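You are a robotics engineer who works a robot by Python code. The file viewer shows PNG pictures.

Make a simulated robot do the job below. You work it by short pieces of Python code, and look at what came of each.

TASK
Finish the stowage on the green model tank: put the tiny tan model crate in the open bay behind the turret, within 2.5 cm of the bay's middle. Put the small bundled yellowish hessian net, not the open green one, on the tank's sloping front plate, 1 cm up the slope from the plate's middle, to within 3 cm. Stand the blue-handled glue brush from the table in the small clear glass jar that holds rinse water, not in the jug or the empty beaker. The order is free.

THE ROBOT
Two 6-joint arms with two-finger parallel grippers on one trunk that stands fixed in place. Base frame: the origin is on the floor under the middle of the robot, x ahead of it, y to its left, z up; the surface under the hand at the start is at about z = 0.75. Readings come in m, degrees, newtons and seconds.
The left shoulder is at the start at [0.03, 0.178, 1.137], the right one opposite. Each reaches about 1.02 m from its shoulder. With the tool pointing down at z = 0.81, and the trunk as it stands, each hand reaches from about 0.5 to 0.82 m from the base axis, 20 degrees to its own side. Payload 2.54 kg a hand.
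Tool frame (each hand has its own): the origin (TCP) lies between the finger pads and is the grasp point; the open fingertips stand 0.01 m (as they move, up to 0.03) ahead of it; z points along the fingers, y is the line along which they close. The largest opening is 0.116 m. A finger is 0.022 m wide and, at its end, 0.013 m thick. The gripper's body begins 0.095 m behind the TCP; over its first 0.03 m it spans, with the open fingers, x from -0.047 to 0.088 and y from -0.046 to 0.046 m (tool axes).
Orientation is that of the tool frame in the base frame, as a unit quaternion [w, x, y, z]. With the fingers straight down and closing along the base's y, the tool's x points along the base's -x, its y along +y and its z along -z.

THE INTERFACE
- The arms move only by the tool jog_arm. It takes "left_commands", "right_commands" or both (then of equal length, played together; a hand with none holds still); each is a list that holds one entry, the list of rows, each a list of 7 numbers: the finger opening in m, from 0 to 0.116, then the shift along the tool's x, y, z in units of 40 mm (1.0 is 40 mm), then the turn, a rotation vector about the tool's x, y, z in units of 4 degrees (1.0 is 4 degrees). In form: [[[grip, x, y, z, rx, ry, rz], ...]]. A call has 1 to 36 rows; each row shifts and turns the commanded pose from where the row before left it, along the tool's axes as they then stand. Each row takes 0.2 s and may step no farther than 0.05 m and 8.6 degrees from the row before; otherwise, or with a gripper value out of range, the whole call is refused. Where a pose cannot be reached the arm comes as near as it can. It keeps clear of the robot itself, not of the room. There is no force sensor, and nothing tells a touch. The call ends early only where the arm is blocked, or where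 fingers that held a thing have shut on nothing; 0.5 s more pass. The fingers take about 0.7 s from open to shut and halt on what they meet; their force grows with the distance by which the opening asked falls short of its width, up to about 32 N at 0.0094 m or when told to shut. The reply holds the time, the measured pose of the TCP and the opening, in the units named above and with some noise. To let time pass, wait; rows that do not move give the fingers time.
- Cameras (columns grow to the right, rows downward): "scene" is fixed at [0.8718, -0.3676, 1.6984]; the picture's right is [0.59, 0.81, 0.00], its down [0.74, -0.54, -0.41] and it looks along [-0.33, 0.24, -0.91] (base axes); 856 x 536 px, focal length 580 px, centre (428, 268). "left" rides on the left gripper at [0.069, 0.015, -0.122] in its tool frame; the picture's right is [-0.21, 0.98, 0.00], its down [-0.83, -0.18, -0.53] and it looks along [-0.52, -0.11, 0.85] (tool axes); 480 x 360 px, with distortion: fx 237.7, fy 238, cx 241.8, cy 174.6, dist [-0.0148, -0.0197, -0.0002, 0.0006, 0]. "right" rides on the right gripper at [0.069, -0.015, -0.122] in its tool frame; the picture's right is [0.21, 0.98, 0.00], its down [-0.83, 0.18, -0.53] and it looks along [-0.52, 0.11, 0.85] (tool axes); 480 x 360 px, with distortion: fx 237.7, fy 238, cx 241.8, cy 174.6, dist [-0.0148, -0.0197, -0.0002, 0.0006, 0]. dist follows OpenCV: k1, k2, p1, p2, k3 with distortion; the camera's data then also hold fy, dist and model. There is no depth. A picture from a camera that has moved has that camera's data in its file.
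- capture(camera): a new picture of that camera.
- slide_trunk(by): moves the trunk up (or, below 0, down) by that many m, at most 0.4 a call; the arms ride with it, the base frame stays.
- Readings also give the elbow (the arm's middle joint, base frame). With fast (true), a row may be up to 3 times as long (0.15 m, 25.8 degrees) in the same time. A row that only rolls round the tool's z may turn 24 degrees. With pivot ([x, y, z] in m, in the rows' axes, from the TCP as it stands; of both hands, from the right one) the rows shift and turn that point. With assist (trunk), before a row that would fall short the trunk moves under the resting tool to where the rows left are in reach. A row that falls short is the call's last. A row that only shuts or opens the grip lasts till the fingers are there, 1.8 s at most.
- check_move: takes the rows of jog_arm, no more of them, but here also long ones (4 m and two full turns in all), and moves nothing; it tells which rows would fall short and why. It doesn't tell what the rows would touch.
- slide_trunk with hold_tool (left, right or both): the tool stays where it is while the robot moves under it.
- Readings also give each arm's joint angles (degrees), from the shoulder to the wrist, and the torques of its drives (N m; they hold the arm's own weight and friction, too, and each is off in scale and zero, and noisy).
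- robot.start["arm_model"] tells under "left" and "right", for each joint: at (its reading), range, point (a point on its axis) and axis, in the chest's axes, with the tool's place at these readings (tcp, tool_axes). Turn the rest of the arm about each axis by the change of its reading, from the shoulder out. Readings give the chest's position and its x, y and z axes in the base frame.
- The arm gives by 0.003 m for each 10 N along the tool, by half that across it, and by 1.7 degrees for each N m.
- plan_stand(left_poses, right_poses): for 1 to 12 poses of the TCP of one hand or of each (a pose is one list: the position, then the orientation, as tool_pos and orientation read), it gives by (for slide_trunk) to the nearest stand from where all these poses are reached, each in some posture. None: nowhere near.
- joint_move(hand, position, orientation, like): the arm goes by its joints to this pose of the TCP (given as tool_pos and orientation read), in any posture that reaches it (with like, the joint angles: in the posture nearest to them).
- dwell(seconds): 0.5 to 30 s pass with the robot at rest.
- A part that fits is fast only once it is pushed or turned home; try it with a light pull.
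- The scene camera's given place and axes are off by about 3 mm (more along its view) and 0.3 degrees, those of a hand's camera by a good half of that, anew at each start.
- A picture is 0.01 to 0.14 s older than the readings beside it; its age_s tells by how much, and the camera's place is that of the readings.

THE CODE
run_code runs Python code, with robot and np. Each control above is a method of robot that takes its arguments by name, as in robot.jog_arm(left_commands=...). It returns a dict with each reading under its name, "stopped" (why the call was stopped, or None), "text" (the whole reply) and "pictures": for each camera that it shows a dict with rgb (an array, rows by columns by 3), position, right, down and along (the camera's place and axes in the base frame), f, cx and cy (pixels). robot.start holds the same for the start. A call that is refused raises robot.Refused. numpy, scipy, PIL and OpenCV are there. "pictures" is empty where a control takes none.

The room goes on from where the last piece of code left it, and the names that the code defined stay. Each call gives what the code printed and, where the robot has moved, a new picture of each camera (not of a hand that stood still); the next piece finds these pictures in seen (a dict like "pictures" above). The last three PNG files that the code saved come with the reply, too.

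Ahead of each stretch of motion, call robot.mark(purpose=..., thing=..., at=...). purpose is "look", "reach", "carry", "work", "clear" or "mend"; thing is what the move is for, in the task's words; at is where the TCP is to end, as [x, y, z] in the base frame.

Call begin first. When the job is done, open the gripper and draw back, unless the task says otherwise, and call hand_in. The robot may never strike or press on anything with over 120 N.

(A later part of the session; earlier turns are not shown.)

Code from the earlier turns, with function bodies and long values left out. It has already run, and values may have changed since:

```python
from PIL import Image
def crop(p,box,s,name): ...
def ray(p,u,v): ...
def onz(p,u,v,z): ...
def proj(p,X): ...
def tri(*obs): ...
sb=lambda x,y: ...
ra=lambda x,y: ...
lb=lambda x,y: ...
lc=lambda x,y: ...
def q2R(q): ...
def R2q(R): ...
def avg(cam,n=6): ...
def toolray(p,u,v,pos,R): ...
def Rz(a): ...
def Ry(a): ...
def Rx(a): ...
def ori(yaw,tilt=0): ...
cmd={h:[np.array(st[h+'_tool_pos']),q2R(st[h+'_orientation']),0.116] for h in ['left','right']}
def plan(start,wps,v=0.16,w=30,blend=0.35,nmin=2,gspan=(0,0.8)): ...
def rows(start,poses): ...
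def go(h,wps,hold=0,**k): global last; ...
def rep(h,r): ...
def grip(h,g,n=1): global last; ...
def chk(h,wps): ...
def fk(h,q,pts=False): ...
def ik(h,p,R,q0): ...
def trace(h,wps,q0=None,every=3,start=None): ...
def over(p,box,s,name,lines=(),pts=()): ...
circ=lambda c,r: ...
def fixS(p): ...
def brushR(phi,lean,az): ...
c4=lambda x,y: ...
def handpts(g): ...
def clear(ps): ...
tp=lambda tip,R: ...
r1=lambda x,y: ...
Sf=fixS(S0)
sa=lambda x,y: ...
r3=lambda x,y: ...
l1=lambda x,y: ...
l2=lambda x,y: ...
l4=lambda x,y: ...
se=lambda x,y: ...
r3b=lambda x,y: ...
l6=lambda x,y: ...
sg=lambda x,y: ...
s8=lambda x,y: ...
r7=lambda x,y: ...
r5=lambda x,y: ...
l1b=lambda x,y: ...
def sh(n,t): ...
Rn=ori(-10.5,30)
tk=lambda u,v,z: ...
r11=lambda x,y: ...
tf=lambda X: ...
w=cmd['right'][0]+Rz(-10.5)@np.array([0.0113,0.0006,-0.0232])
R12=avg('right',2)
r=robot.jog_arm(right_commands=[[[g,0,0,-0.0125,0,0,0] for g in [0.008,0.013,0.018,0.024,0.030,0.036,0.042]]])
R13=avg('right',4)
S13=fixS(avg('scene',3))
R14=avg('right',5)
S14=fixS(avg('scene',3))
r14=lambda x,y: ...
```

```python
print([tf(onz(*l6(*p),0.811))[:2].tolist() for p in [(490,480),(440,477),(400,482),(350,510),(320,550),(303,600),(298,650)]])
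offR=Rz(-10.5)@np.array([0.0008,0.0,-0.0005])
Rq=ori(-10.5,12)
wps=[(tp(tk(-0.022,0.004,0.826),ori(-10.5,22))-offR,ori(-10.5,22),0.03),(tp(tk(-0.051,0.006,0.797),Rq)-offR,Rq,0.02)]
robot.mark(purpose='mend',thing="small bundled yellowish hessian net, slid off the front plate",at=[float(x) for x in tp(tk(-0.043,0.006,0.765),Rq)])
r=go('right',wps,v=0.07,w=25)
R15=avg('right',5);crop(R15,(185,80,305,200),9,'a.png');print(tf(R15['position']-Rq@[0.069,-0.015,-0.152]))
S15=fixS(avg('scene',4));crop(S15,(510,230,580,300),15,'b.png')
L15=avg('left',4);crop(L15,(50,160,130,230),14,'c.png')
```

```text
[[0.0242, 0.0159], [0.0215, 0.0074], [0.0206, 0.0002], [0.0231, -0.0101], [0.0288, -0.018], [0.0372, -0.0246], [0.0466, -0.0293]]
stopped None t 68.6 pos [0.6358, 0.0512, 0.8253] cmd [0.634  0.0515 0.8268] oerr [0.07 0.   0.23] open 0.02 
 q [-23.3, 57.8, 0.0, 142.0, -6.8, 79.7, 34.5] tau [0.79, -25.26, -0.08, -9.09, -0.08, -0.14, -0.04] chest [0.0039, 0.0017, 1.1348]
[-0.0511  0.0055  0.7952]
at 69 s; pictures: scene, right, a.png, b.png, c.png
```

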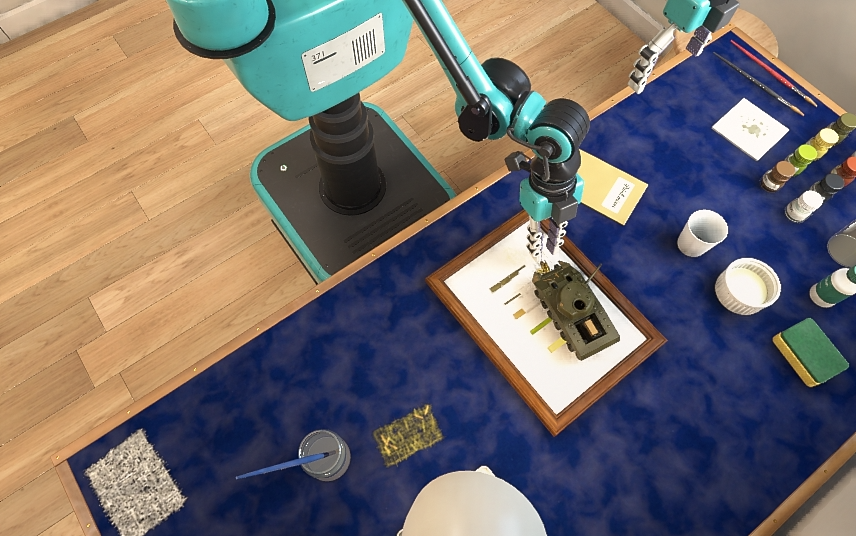

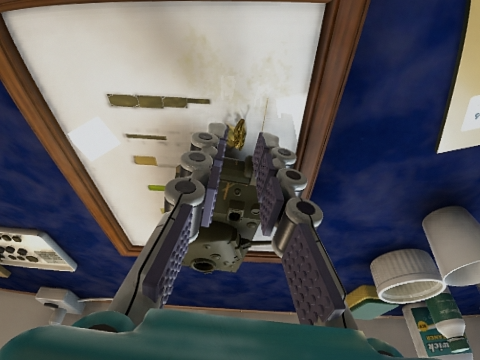

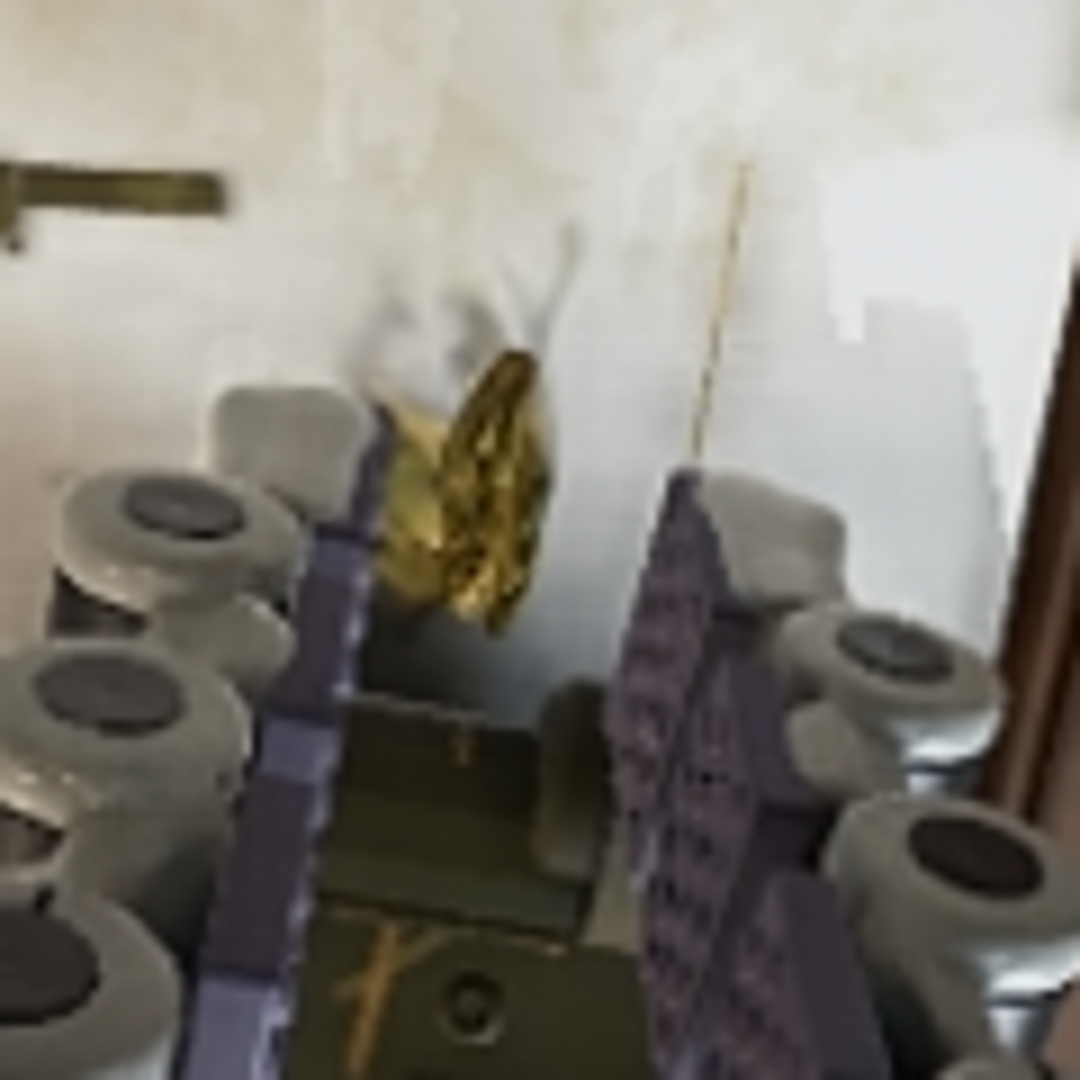

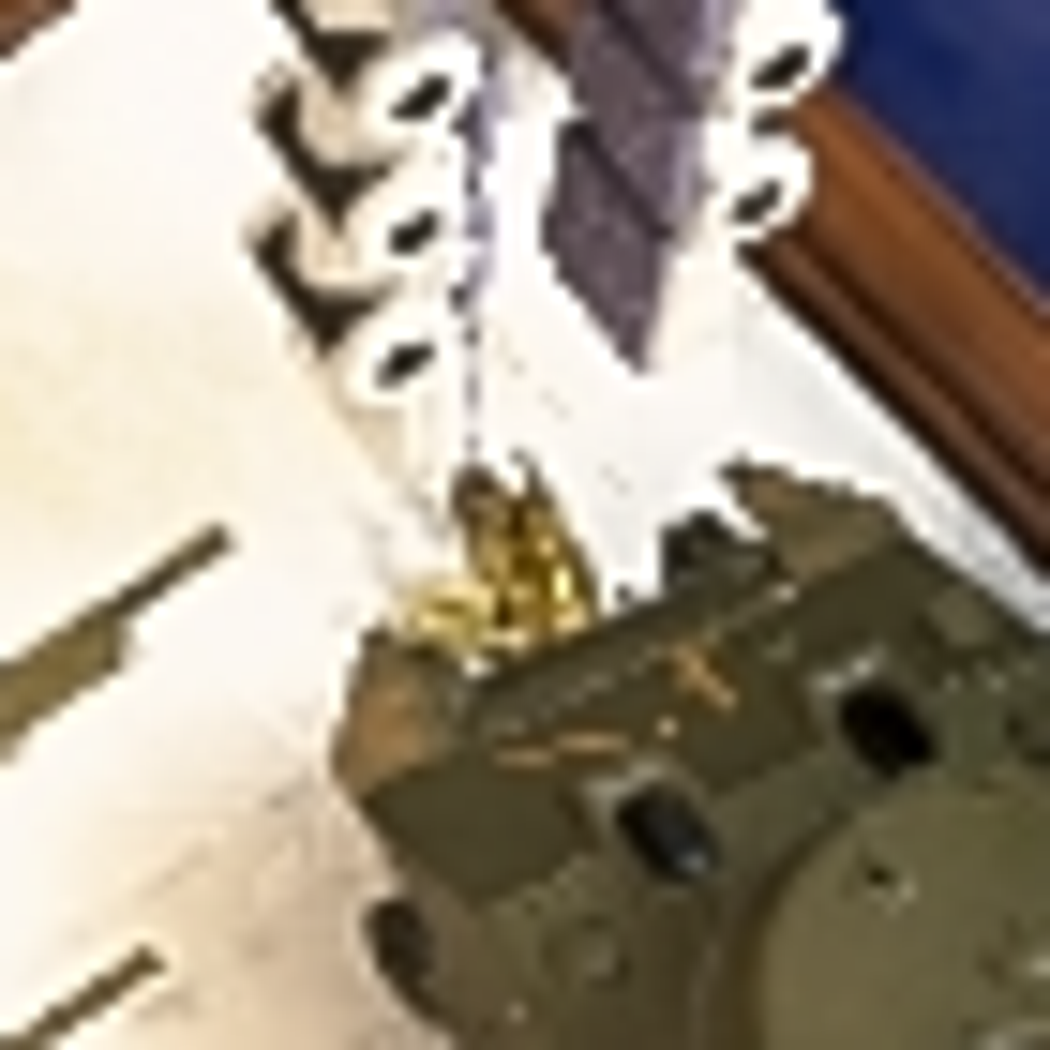

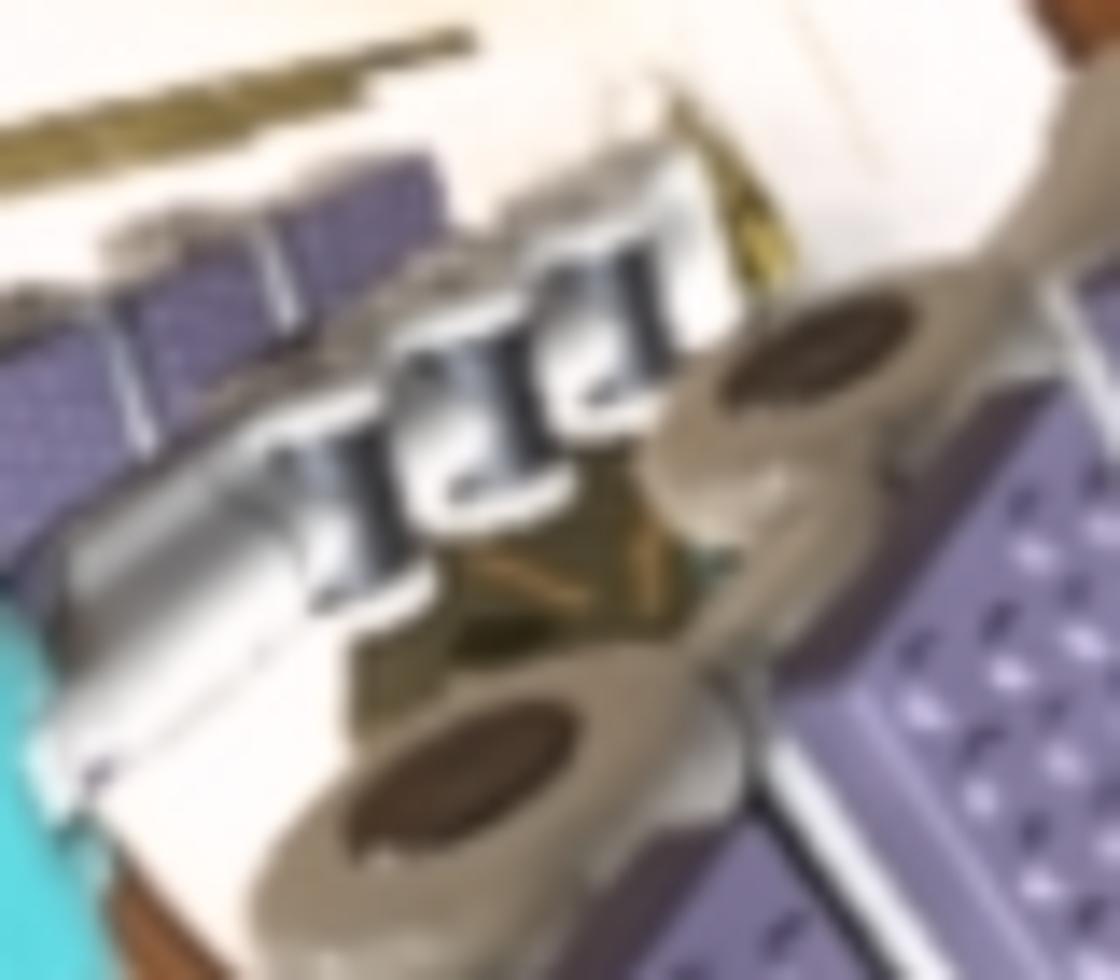

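```python
r15=lambda x,y:(R15,185+x/9,80+y/9)
s15=lambda x,y:(S15,510+x/15,230+y/15)
for n,a,b,c in [('fold front',r15(515,365),r14(700,200),s15(470,478)),('fold rear top',r15(468,612),r14(550,735),s15(562,590)),('flap front',r15(385,400),r14(420,295),s15(420,590)),('fold left',r15(548,480),r14(745,470),s15(560,520)),('mk',r15(358,1068),(R13,170+467/6,70+338/6),s15(728,700))]:
    print(n,tf(tri(a,c)[0]),tri(a,c)[1],tf(tri(b,c)[0]),tri(b,c)[1])
crop(R15,(215,105,260,160),20,'a.png');crop(S15,(528,252,558,282),32,'b.png')
```

```text
fold front [-0.0502  0.0058  0.7649] [0.0012, 0.0012] [-0.0505  0.0066  0.7636] [0.0009, 0.0009]
fold rear top [-0.0299  0.0053  0.7741] [0.0003, 0.0003] [-0.0301  0.0056  0.7733] [0.0003, 0.0003]
flap front [-0.0415 -0.005   0.7608] [0.0009, 0.0009] [-0.0415 -0.0045  0.7604] [0.0006, 0.0006]
fold left [-0.0402  0.0114  0.7669] [0.0015, 0.0015] [-0.0404  0.0122  0.7659] [0.001, 0.001]
mk [-0.0007  0.0028  0.8051] [0.0003, 0.0003] [-0.0006  0.0034  0.8051] [0.0002, 0.0002]
at 69 s; pictures: a.png, b.png
```

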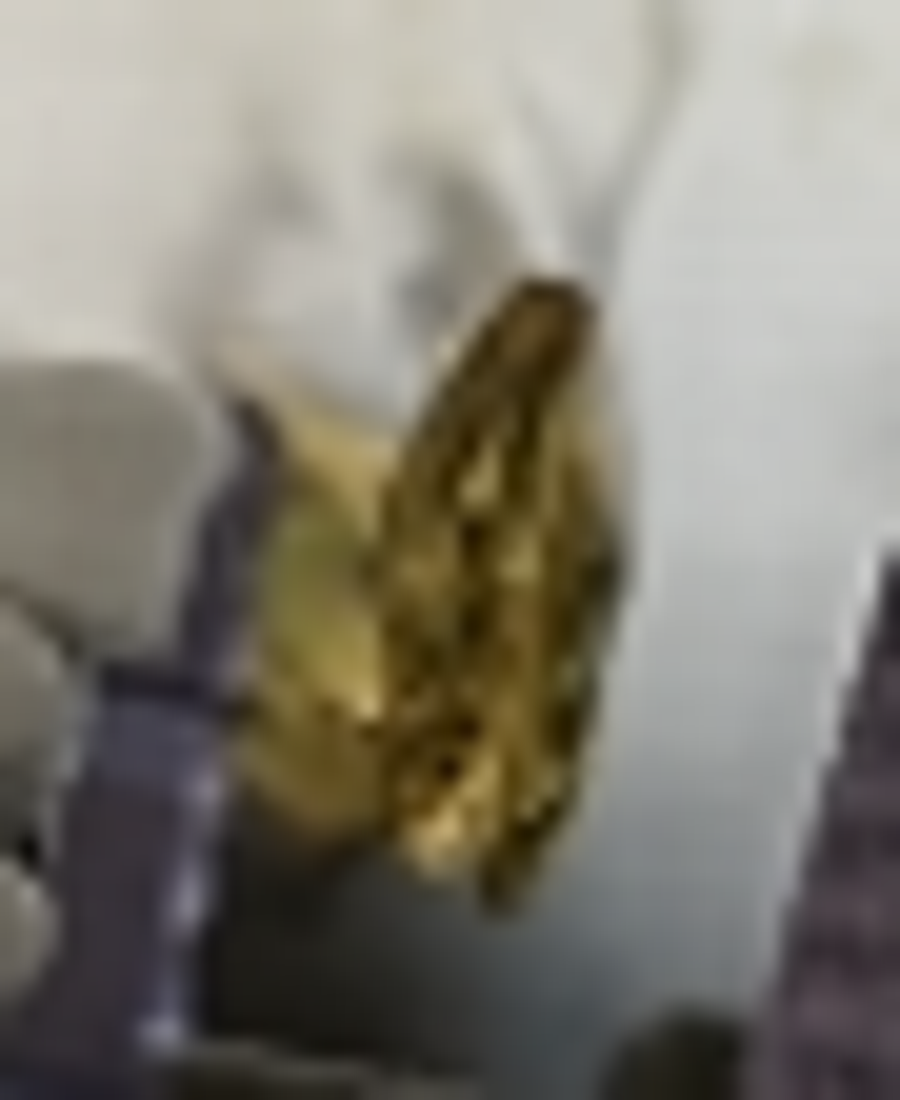

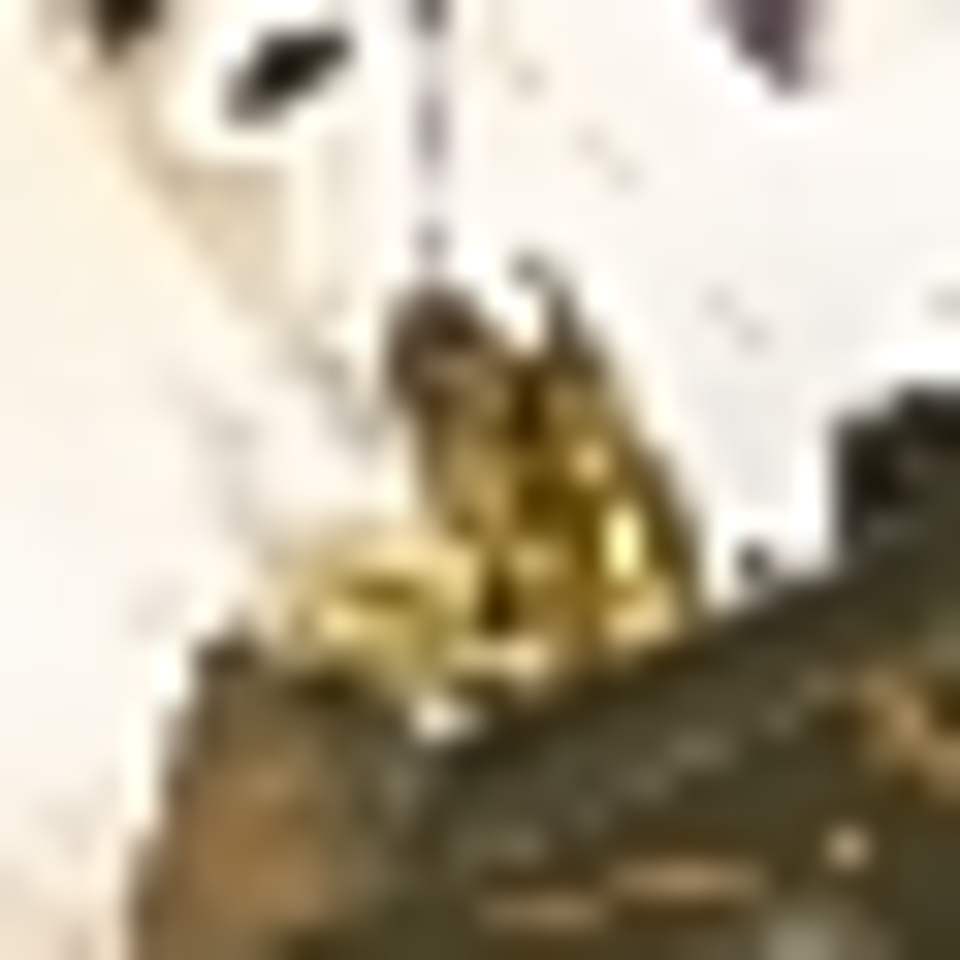

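```python
offR=Rz(-10.5)@np.array([0.0012,-0.0003,-0.0018])
Rq=ori(-10.5,14)
robot.mark(purpose='mend',thing="small bundled yellowish hessian net, slid off the front plate",at=[float(x) for x in tp(tk(-0.041,0.0065,0.765),Rq)])
r=go('right',[(tp(tk(-0.041,0.0065,0.765),Rq)-offR,Rq,0.017)],v=0.05)
R16=avg('right',3);crop(R16,(195,95,295,185),10,'a.png');print(tf(R16['position']-Rq@[0.069,-0.015,-0.152]))
r=grip('right',0.0015)
R17=avg('right',3);crop(R17,(195,95,295,185),10,'b.png');print(tf(R17['position']-Rq@[0.069,-0.015,-0.152]))
S17=fixS(avg('scene',3));crop(S17,(510,230,580,300),15,'c.png')
```

```text
stopped None t 70.3 pos [0.6439, 0.05, 0.7959] cmd [0.6426 0.0507 0.7959] oerr [ 0.12  0.27 -0.  ] open 0.0168 
 q [-23.3, 62.1, 0.0, 144.5, -7.9, 78.4, 34.7] tau [0.8, -25.26, 0.07, -8.95, -0.14, -0.27, 0.01] chest [0.0038, 0.0017, 1.1348]
[-0.0409  0.0059  0.766 ]
stopped None t 71.1 pos [0.6438, 0.0496, 0.7958] cmd [0.6426 0.0507 0.7959] oerr [ 0.45 -0.12  0.08] open 0.0027 
 q [-23.5, 62.1, 0.0, 144.7, -8.4, 78.3, 34.9] tau [0.32, -25.88, -0.07, -8.95, -0.2, -0.29, 0.06] chest [0.0038, 0.0016, 1.1348]
[-0.0422  0.0062  0.7662]
at 72 s; pictures: scene, right, a.png, b.png, c.png
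```

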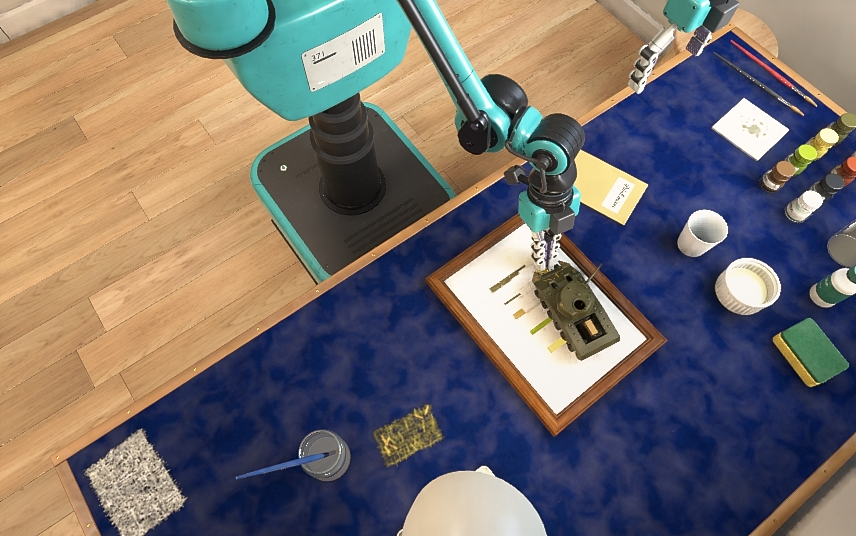

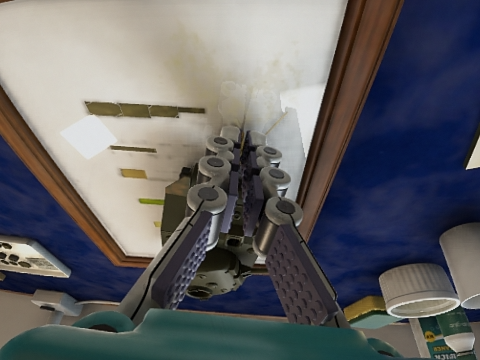

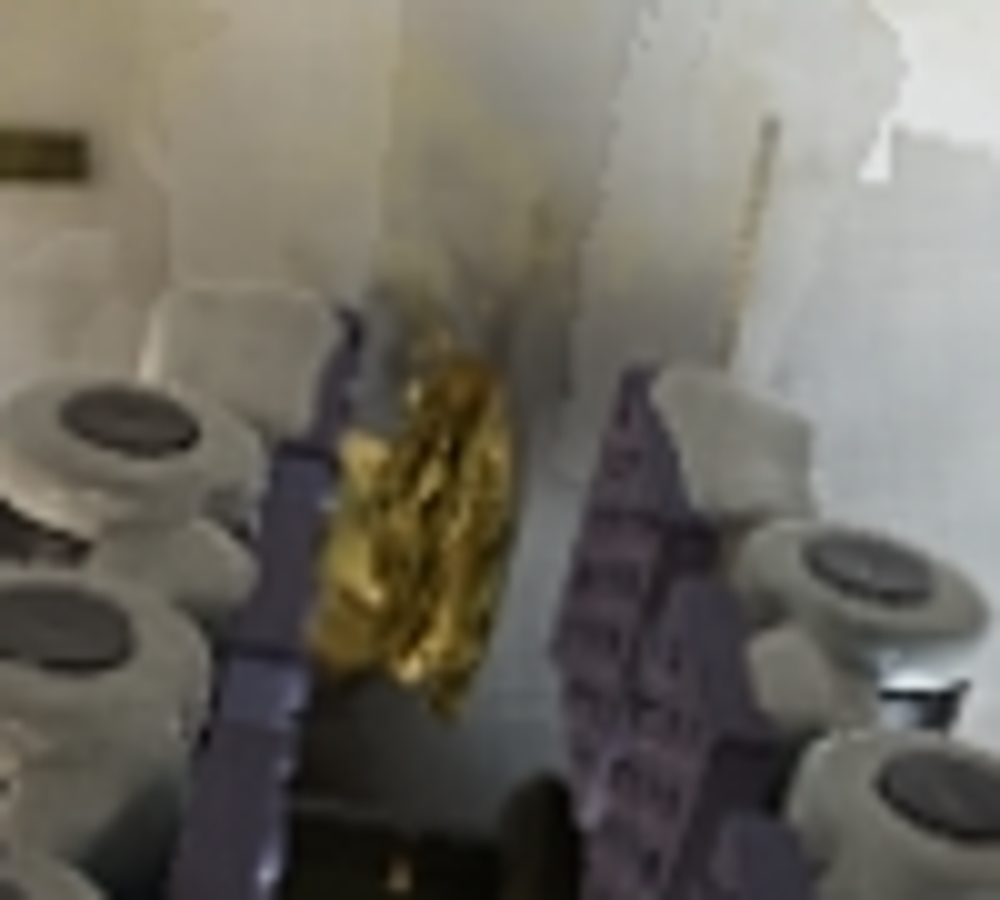

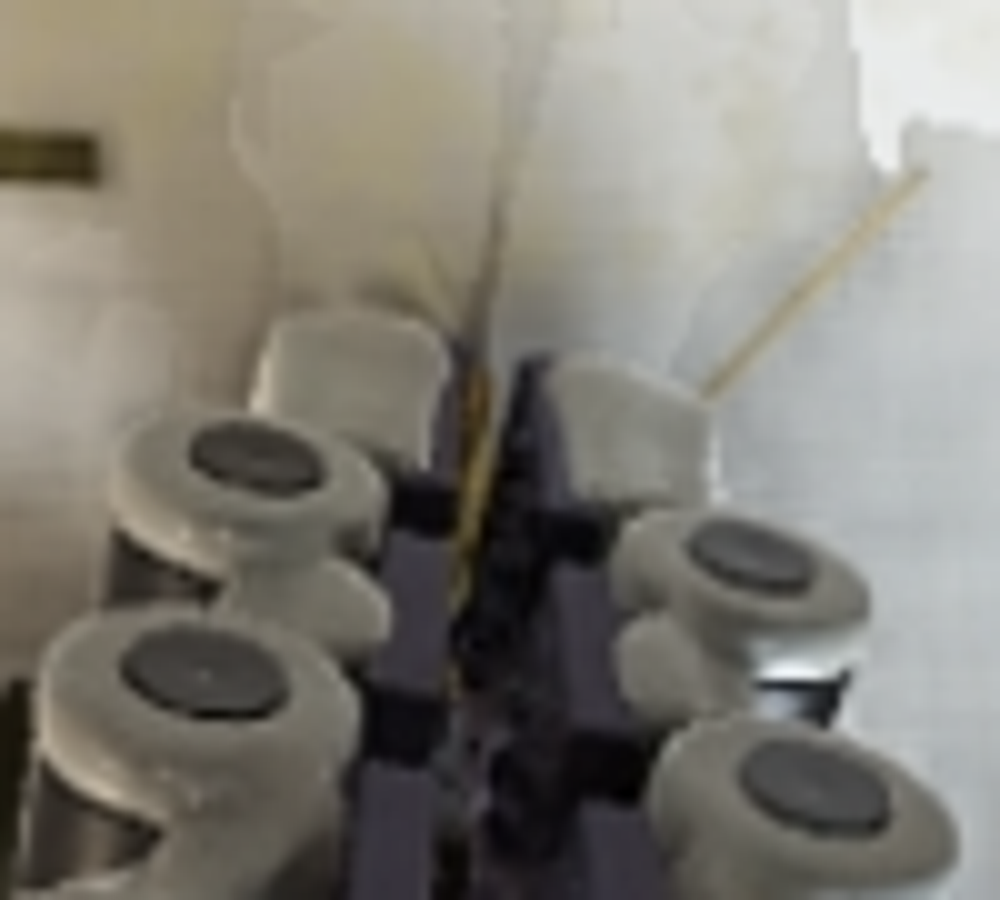

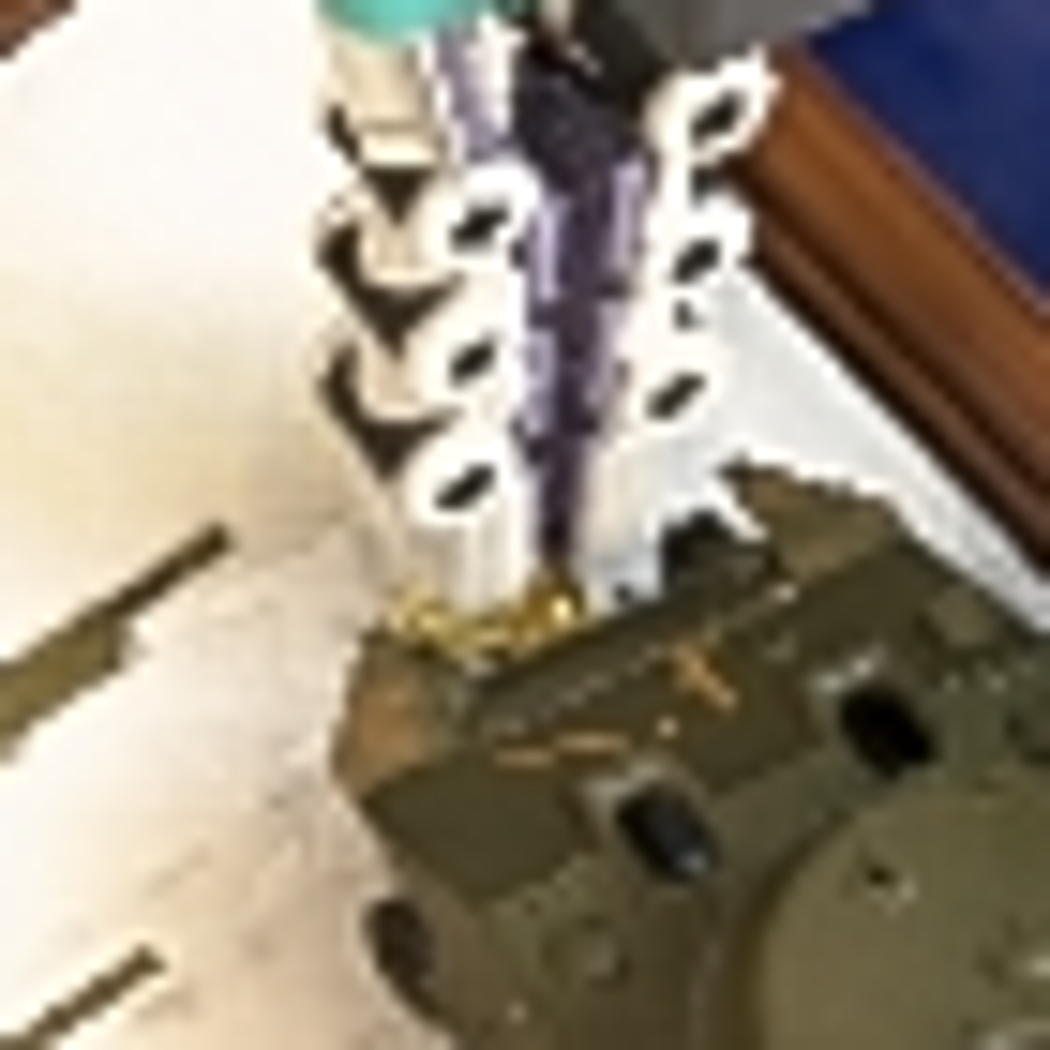

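```python
r16=lambda x,y:(R16,195+x/10,95+y/10);r17=lambda x,y:(R17,195+x/10,95+y/10)
l15=lambda x,y:(L15,50+x/14,160+y/14)
print('rear end',tf(tri(r14(985,560),l6(458,68),l15(880,180))[0]),tri(r14(985,560),l6(458,68),l15(880,180))[1],tf(tri(r14(985,560),sa(431,253))[0]))
print('front end',tf(tri(r15(745,160),sa(372,186))[0]))
z=0.762
a0,a1=tf(onz(*r16(771,120),z)),tf(onz(*r16(728,365),z));b0,b1=tf(onz(*r17(925,172),z)),tf(onz(*r17(703,398),z))
print(a0,a1,b0,b1,tf(onz(*r14(985,560),z)))
ang=lambda a,b:np.degrees(np.arctan2(b[1]-a[1],b[0]-a[0]));print(ang(a0,a1),ang(b0,b1))
crop(R17,(240,95,310,150),15,'a.png');crop(R15,(240,85,300,140),15,'b.png')
L17=avg('left',5);crop(L17,(70,140,140,200),15,'c.png')
```

```text
rear end [-0.0361  0.0249  0.7611] [0.0004, 0.0003, 0.0004] [-0.0406  0.0229  0.7673]
front end [-0.0704  0.0207  0.7583]
[-0.0716  0.0185  0.762 ] [-0.0532  0.0211  0.762 ] [-0.0706  0.0287  0.762 ] [-0.0501  0.0199  0.762 ] [-0.0371  0.0245  0.762 ]
8.042894233505317 -23.232313746665724
at 75 s; pictures: a.png, b.png, c.png
```

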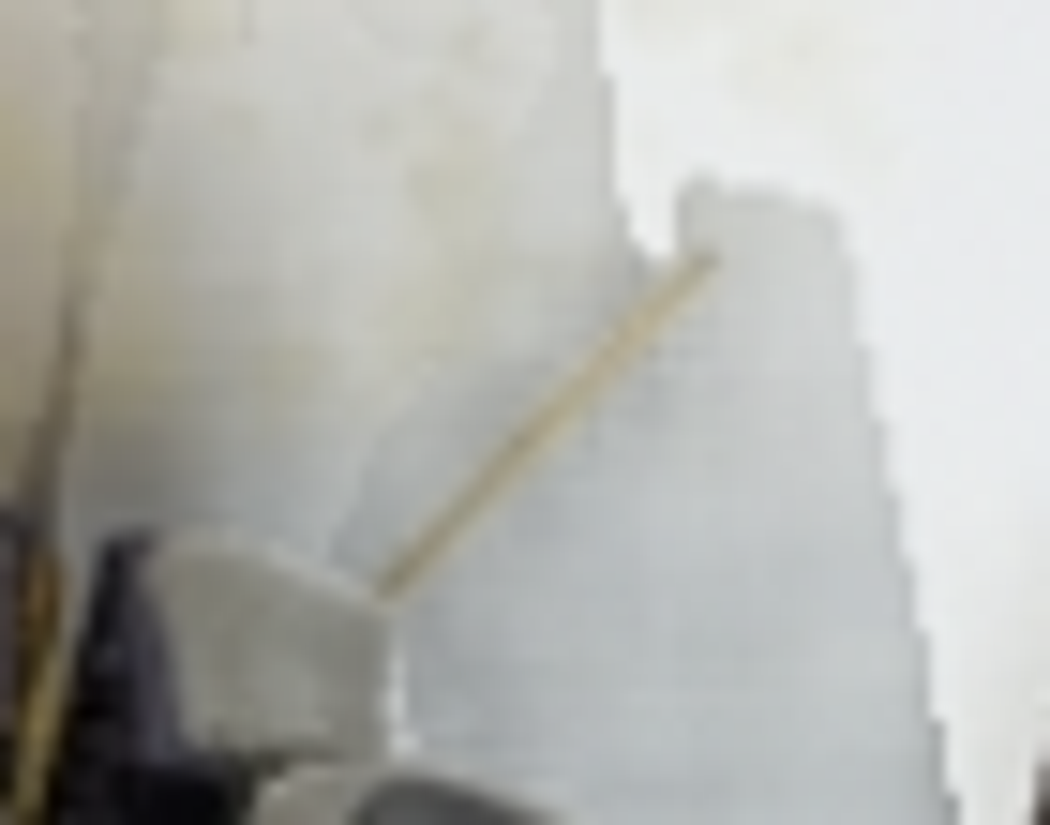

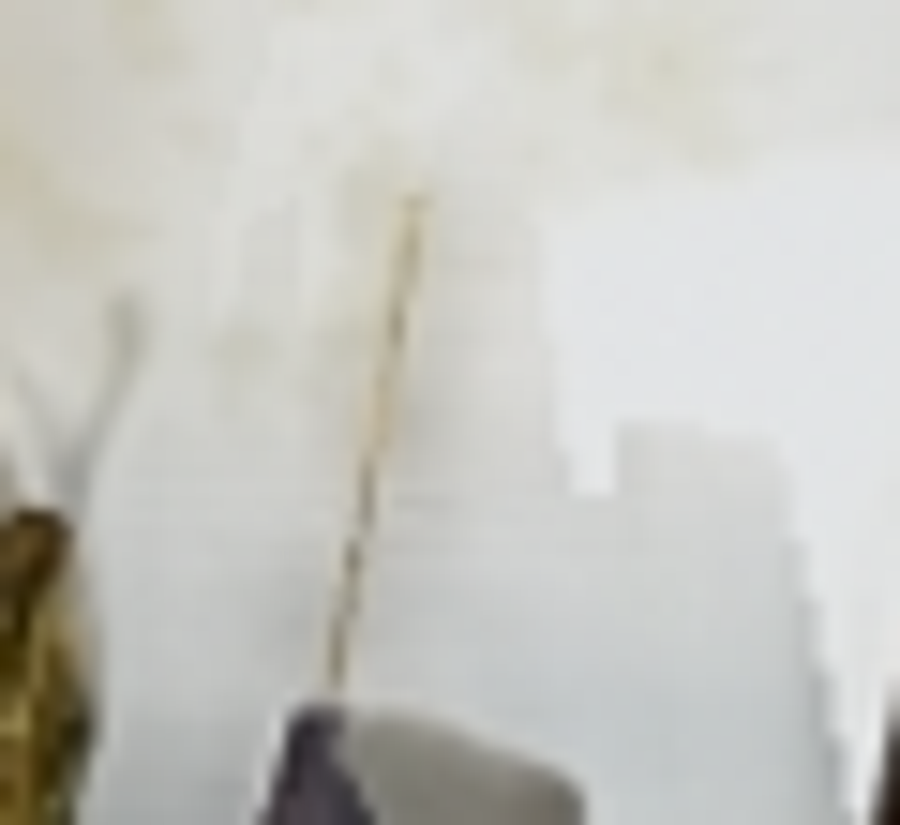

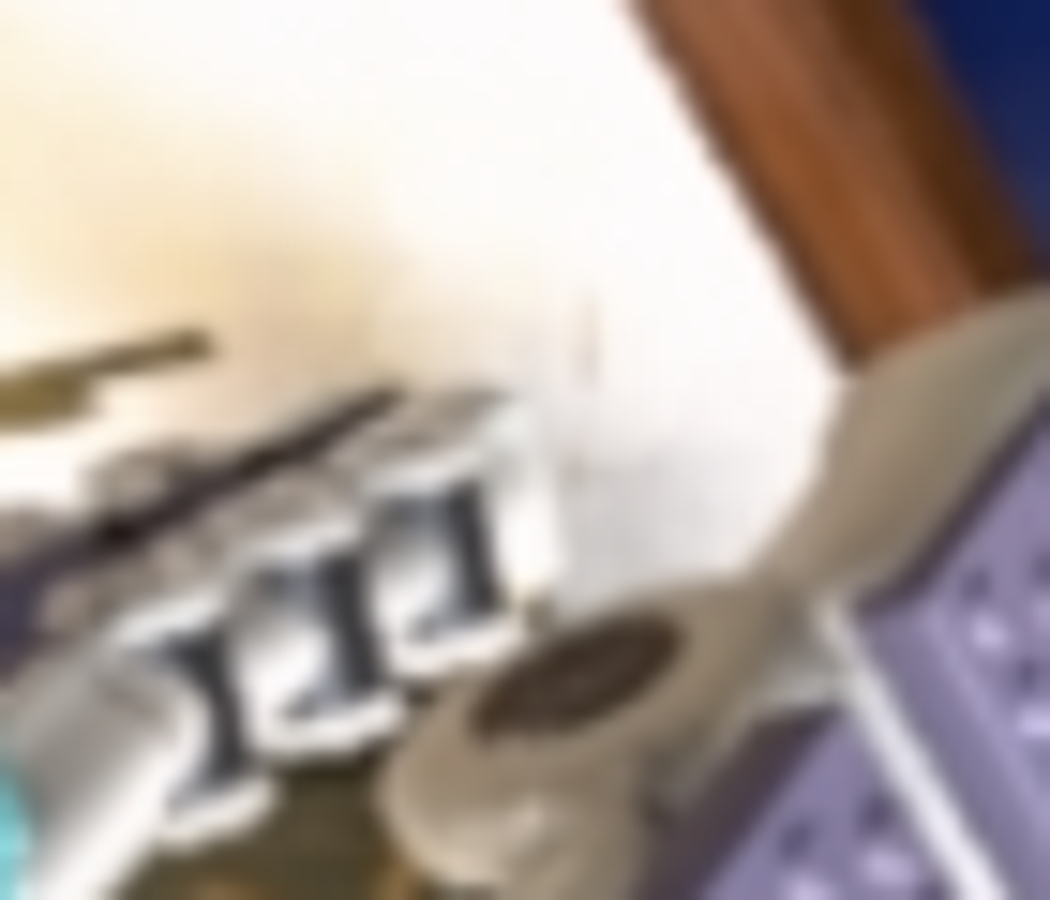

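```python
R18=avg('right',3);crop(R18,(195,95,295,185),10,'a.png')
print(tf(tri(r17(925,172),(L17,70+592/15,140+292/15))[0]),tri(r17(925,172),(L17,70+592/15,140+292/15))[1])
print(tf(R18['position']-Rq@[0.069,-0.015,-0.152]))
S18=fixS(avg('scene',4))
def enh(p,box,s,name,lo=200):
    a=np.array(Image.fromarray(p['rgb']).crop(box)).astype(float);a=np.clip((a-lo)/(255-lo),0,1)*255
    im=Image.fromarray(a.astype(np.uint8));im.resize((im.width*s,im.height*s),Image.BICUBIC).save(name)
enh(S18,(525,235,570,280),20,'b.png');enh(Sf,(525,235,570,280),20,'c.png')
```

```text
[-0.0669  0.0291  0.7617] [0.0031, 0.0031]
[-0.0421  0.0062  0.7662]
at 78 s; pictures: a.png, b.png, c.png
```

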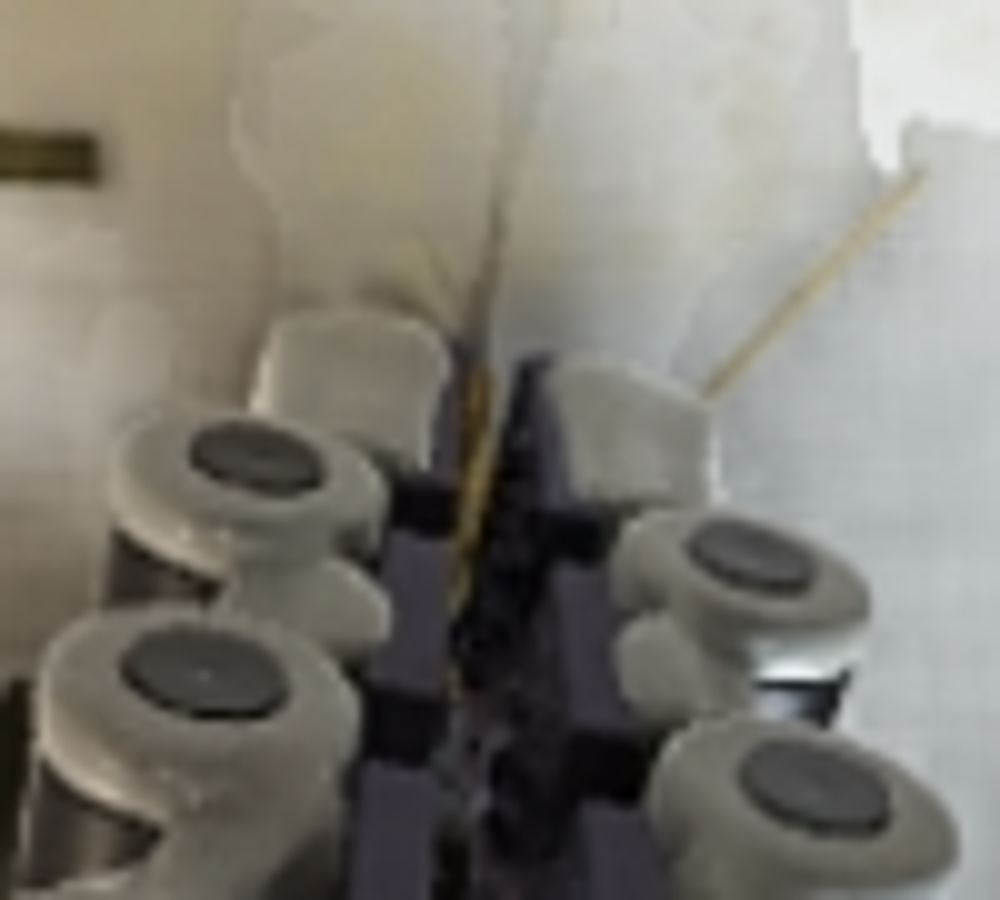

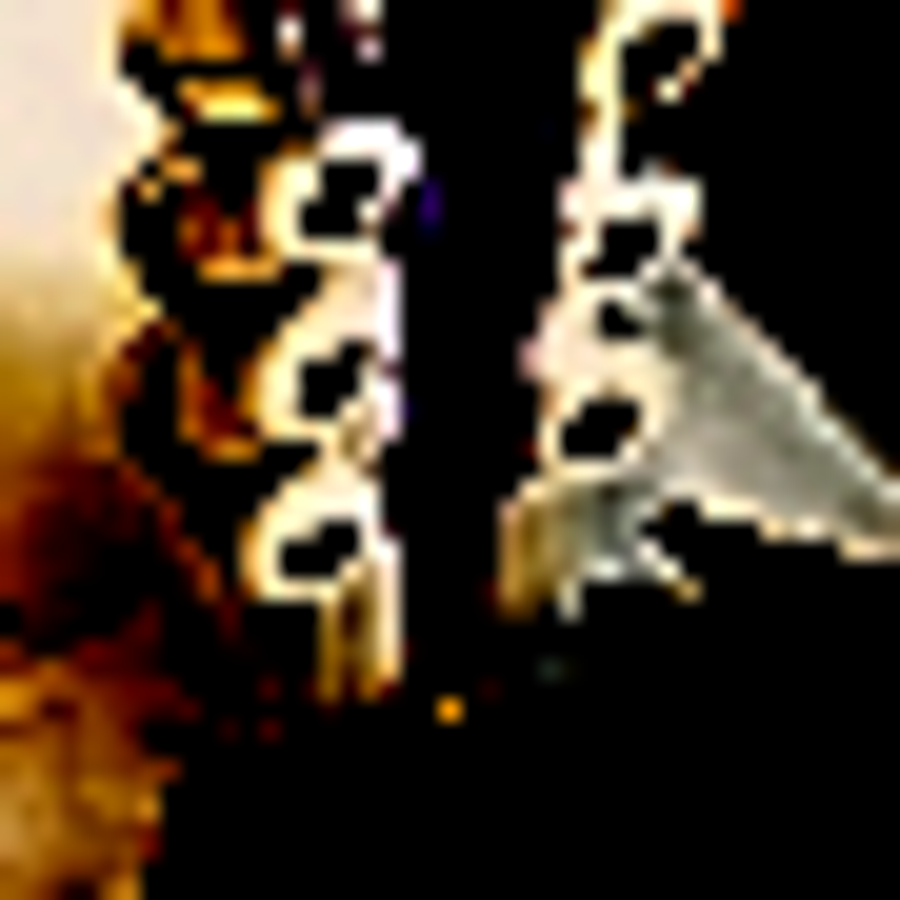

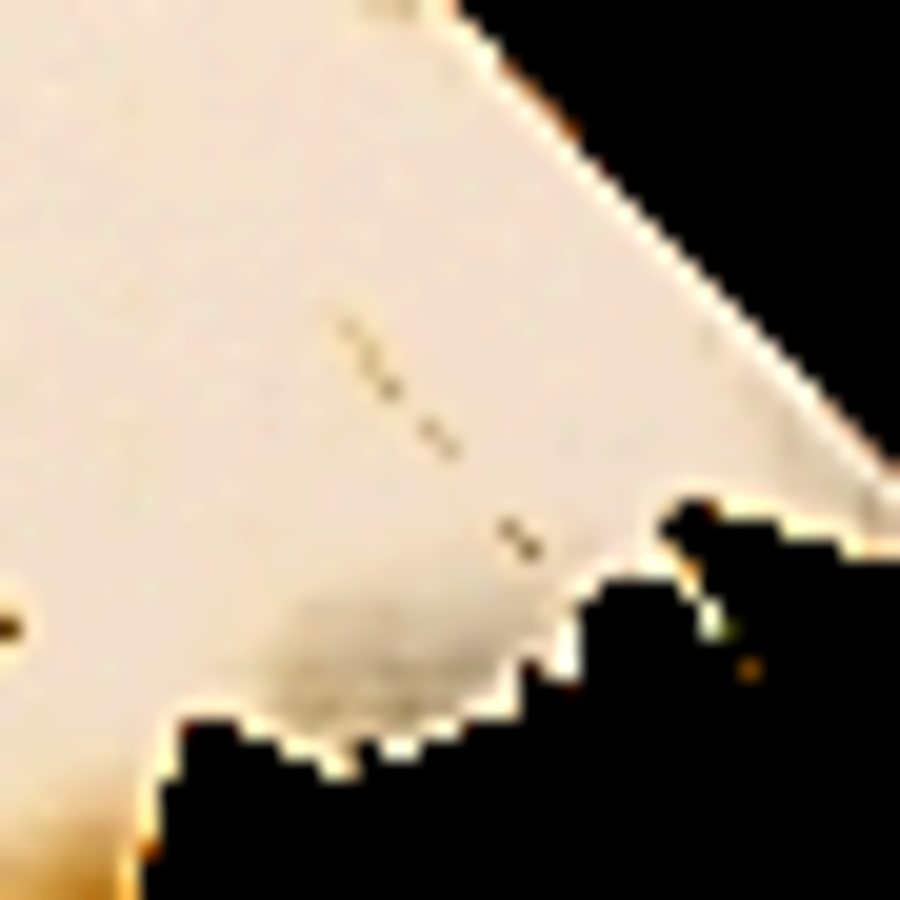

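```python
def Rplace(tau,sig):
    c,s=np.cos(np.radians(tau)),np.sin(np.radians(tau))
    return Rz(-10.5)@np.array([[0,1,0],[c,0,s],[s,0,-c]]).T@Ry(-sig)
Rpl=Rplace(40,5)
offR=Rz(-10.5)@np.array([0.0012,-0.0003,-0.0005])
PP=tk(0.0095,0.004,0.8185)
chk('right',[(tp(tk(-0.052,0.0065,0.822),Rq)-offR,Rq,0.0015),(tp(PP,Rpl)-0.018*Rpl[:,2]-offR,Rpl,0.0015),(tp(PP,Rpl)-offR,Rpl,0.0015),(tp(PP,Rpl)-0.05*Rpl[:,2]-offR,Rpl,0.0015)])
robot.mark(purpose='mend',thing="small bundled yellowish hessian net back onto the tank's sloping front plate",at=[float(x) for x in tp(PP,Rpl)])
r=go('right',[(tp(tk(-0.043,0.0065,0.773),Rq)-offR,Rq,0.0015),(tp(tk(-0.050,0.0065,0.79),Rq)-offR,Rq,0.0015),(tp(tk(-0.046,0.0065,0.825),Rq)-offR,Rq,0.0015)],v=0.07)
R19=avg('right',4);crop(R19,(195,60,305,170),10,'a.png')
S19=fixS(avg('scene',3));crop(S19,(510,220,580,290),15,'b.png')
L19=avg('left',3);crop(L19,(50,150,130,220),14,'c.png')
```

```text
every row is in reach
stopped None t 81.8 pos [0.6392, 0.0504, 0.8533] cmd [0.6377 0.0516 0.8546] oerr [ 0.45 -0.12  0.08] open 0.0027 
 q [-23.7, 54.2, 0.0, 139.9, -8.4, 78.3, 35.1] tau [0.51, -25.49, -0.23, -9.85, -0.2, -0.36, 0.03] chest [0.0037, 0.0016, 1.1348]
at 83 s; pictures: scene, right, a.png, b.png, c.png
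```

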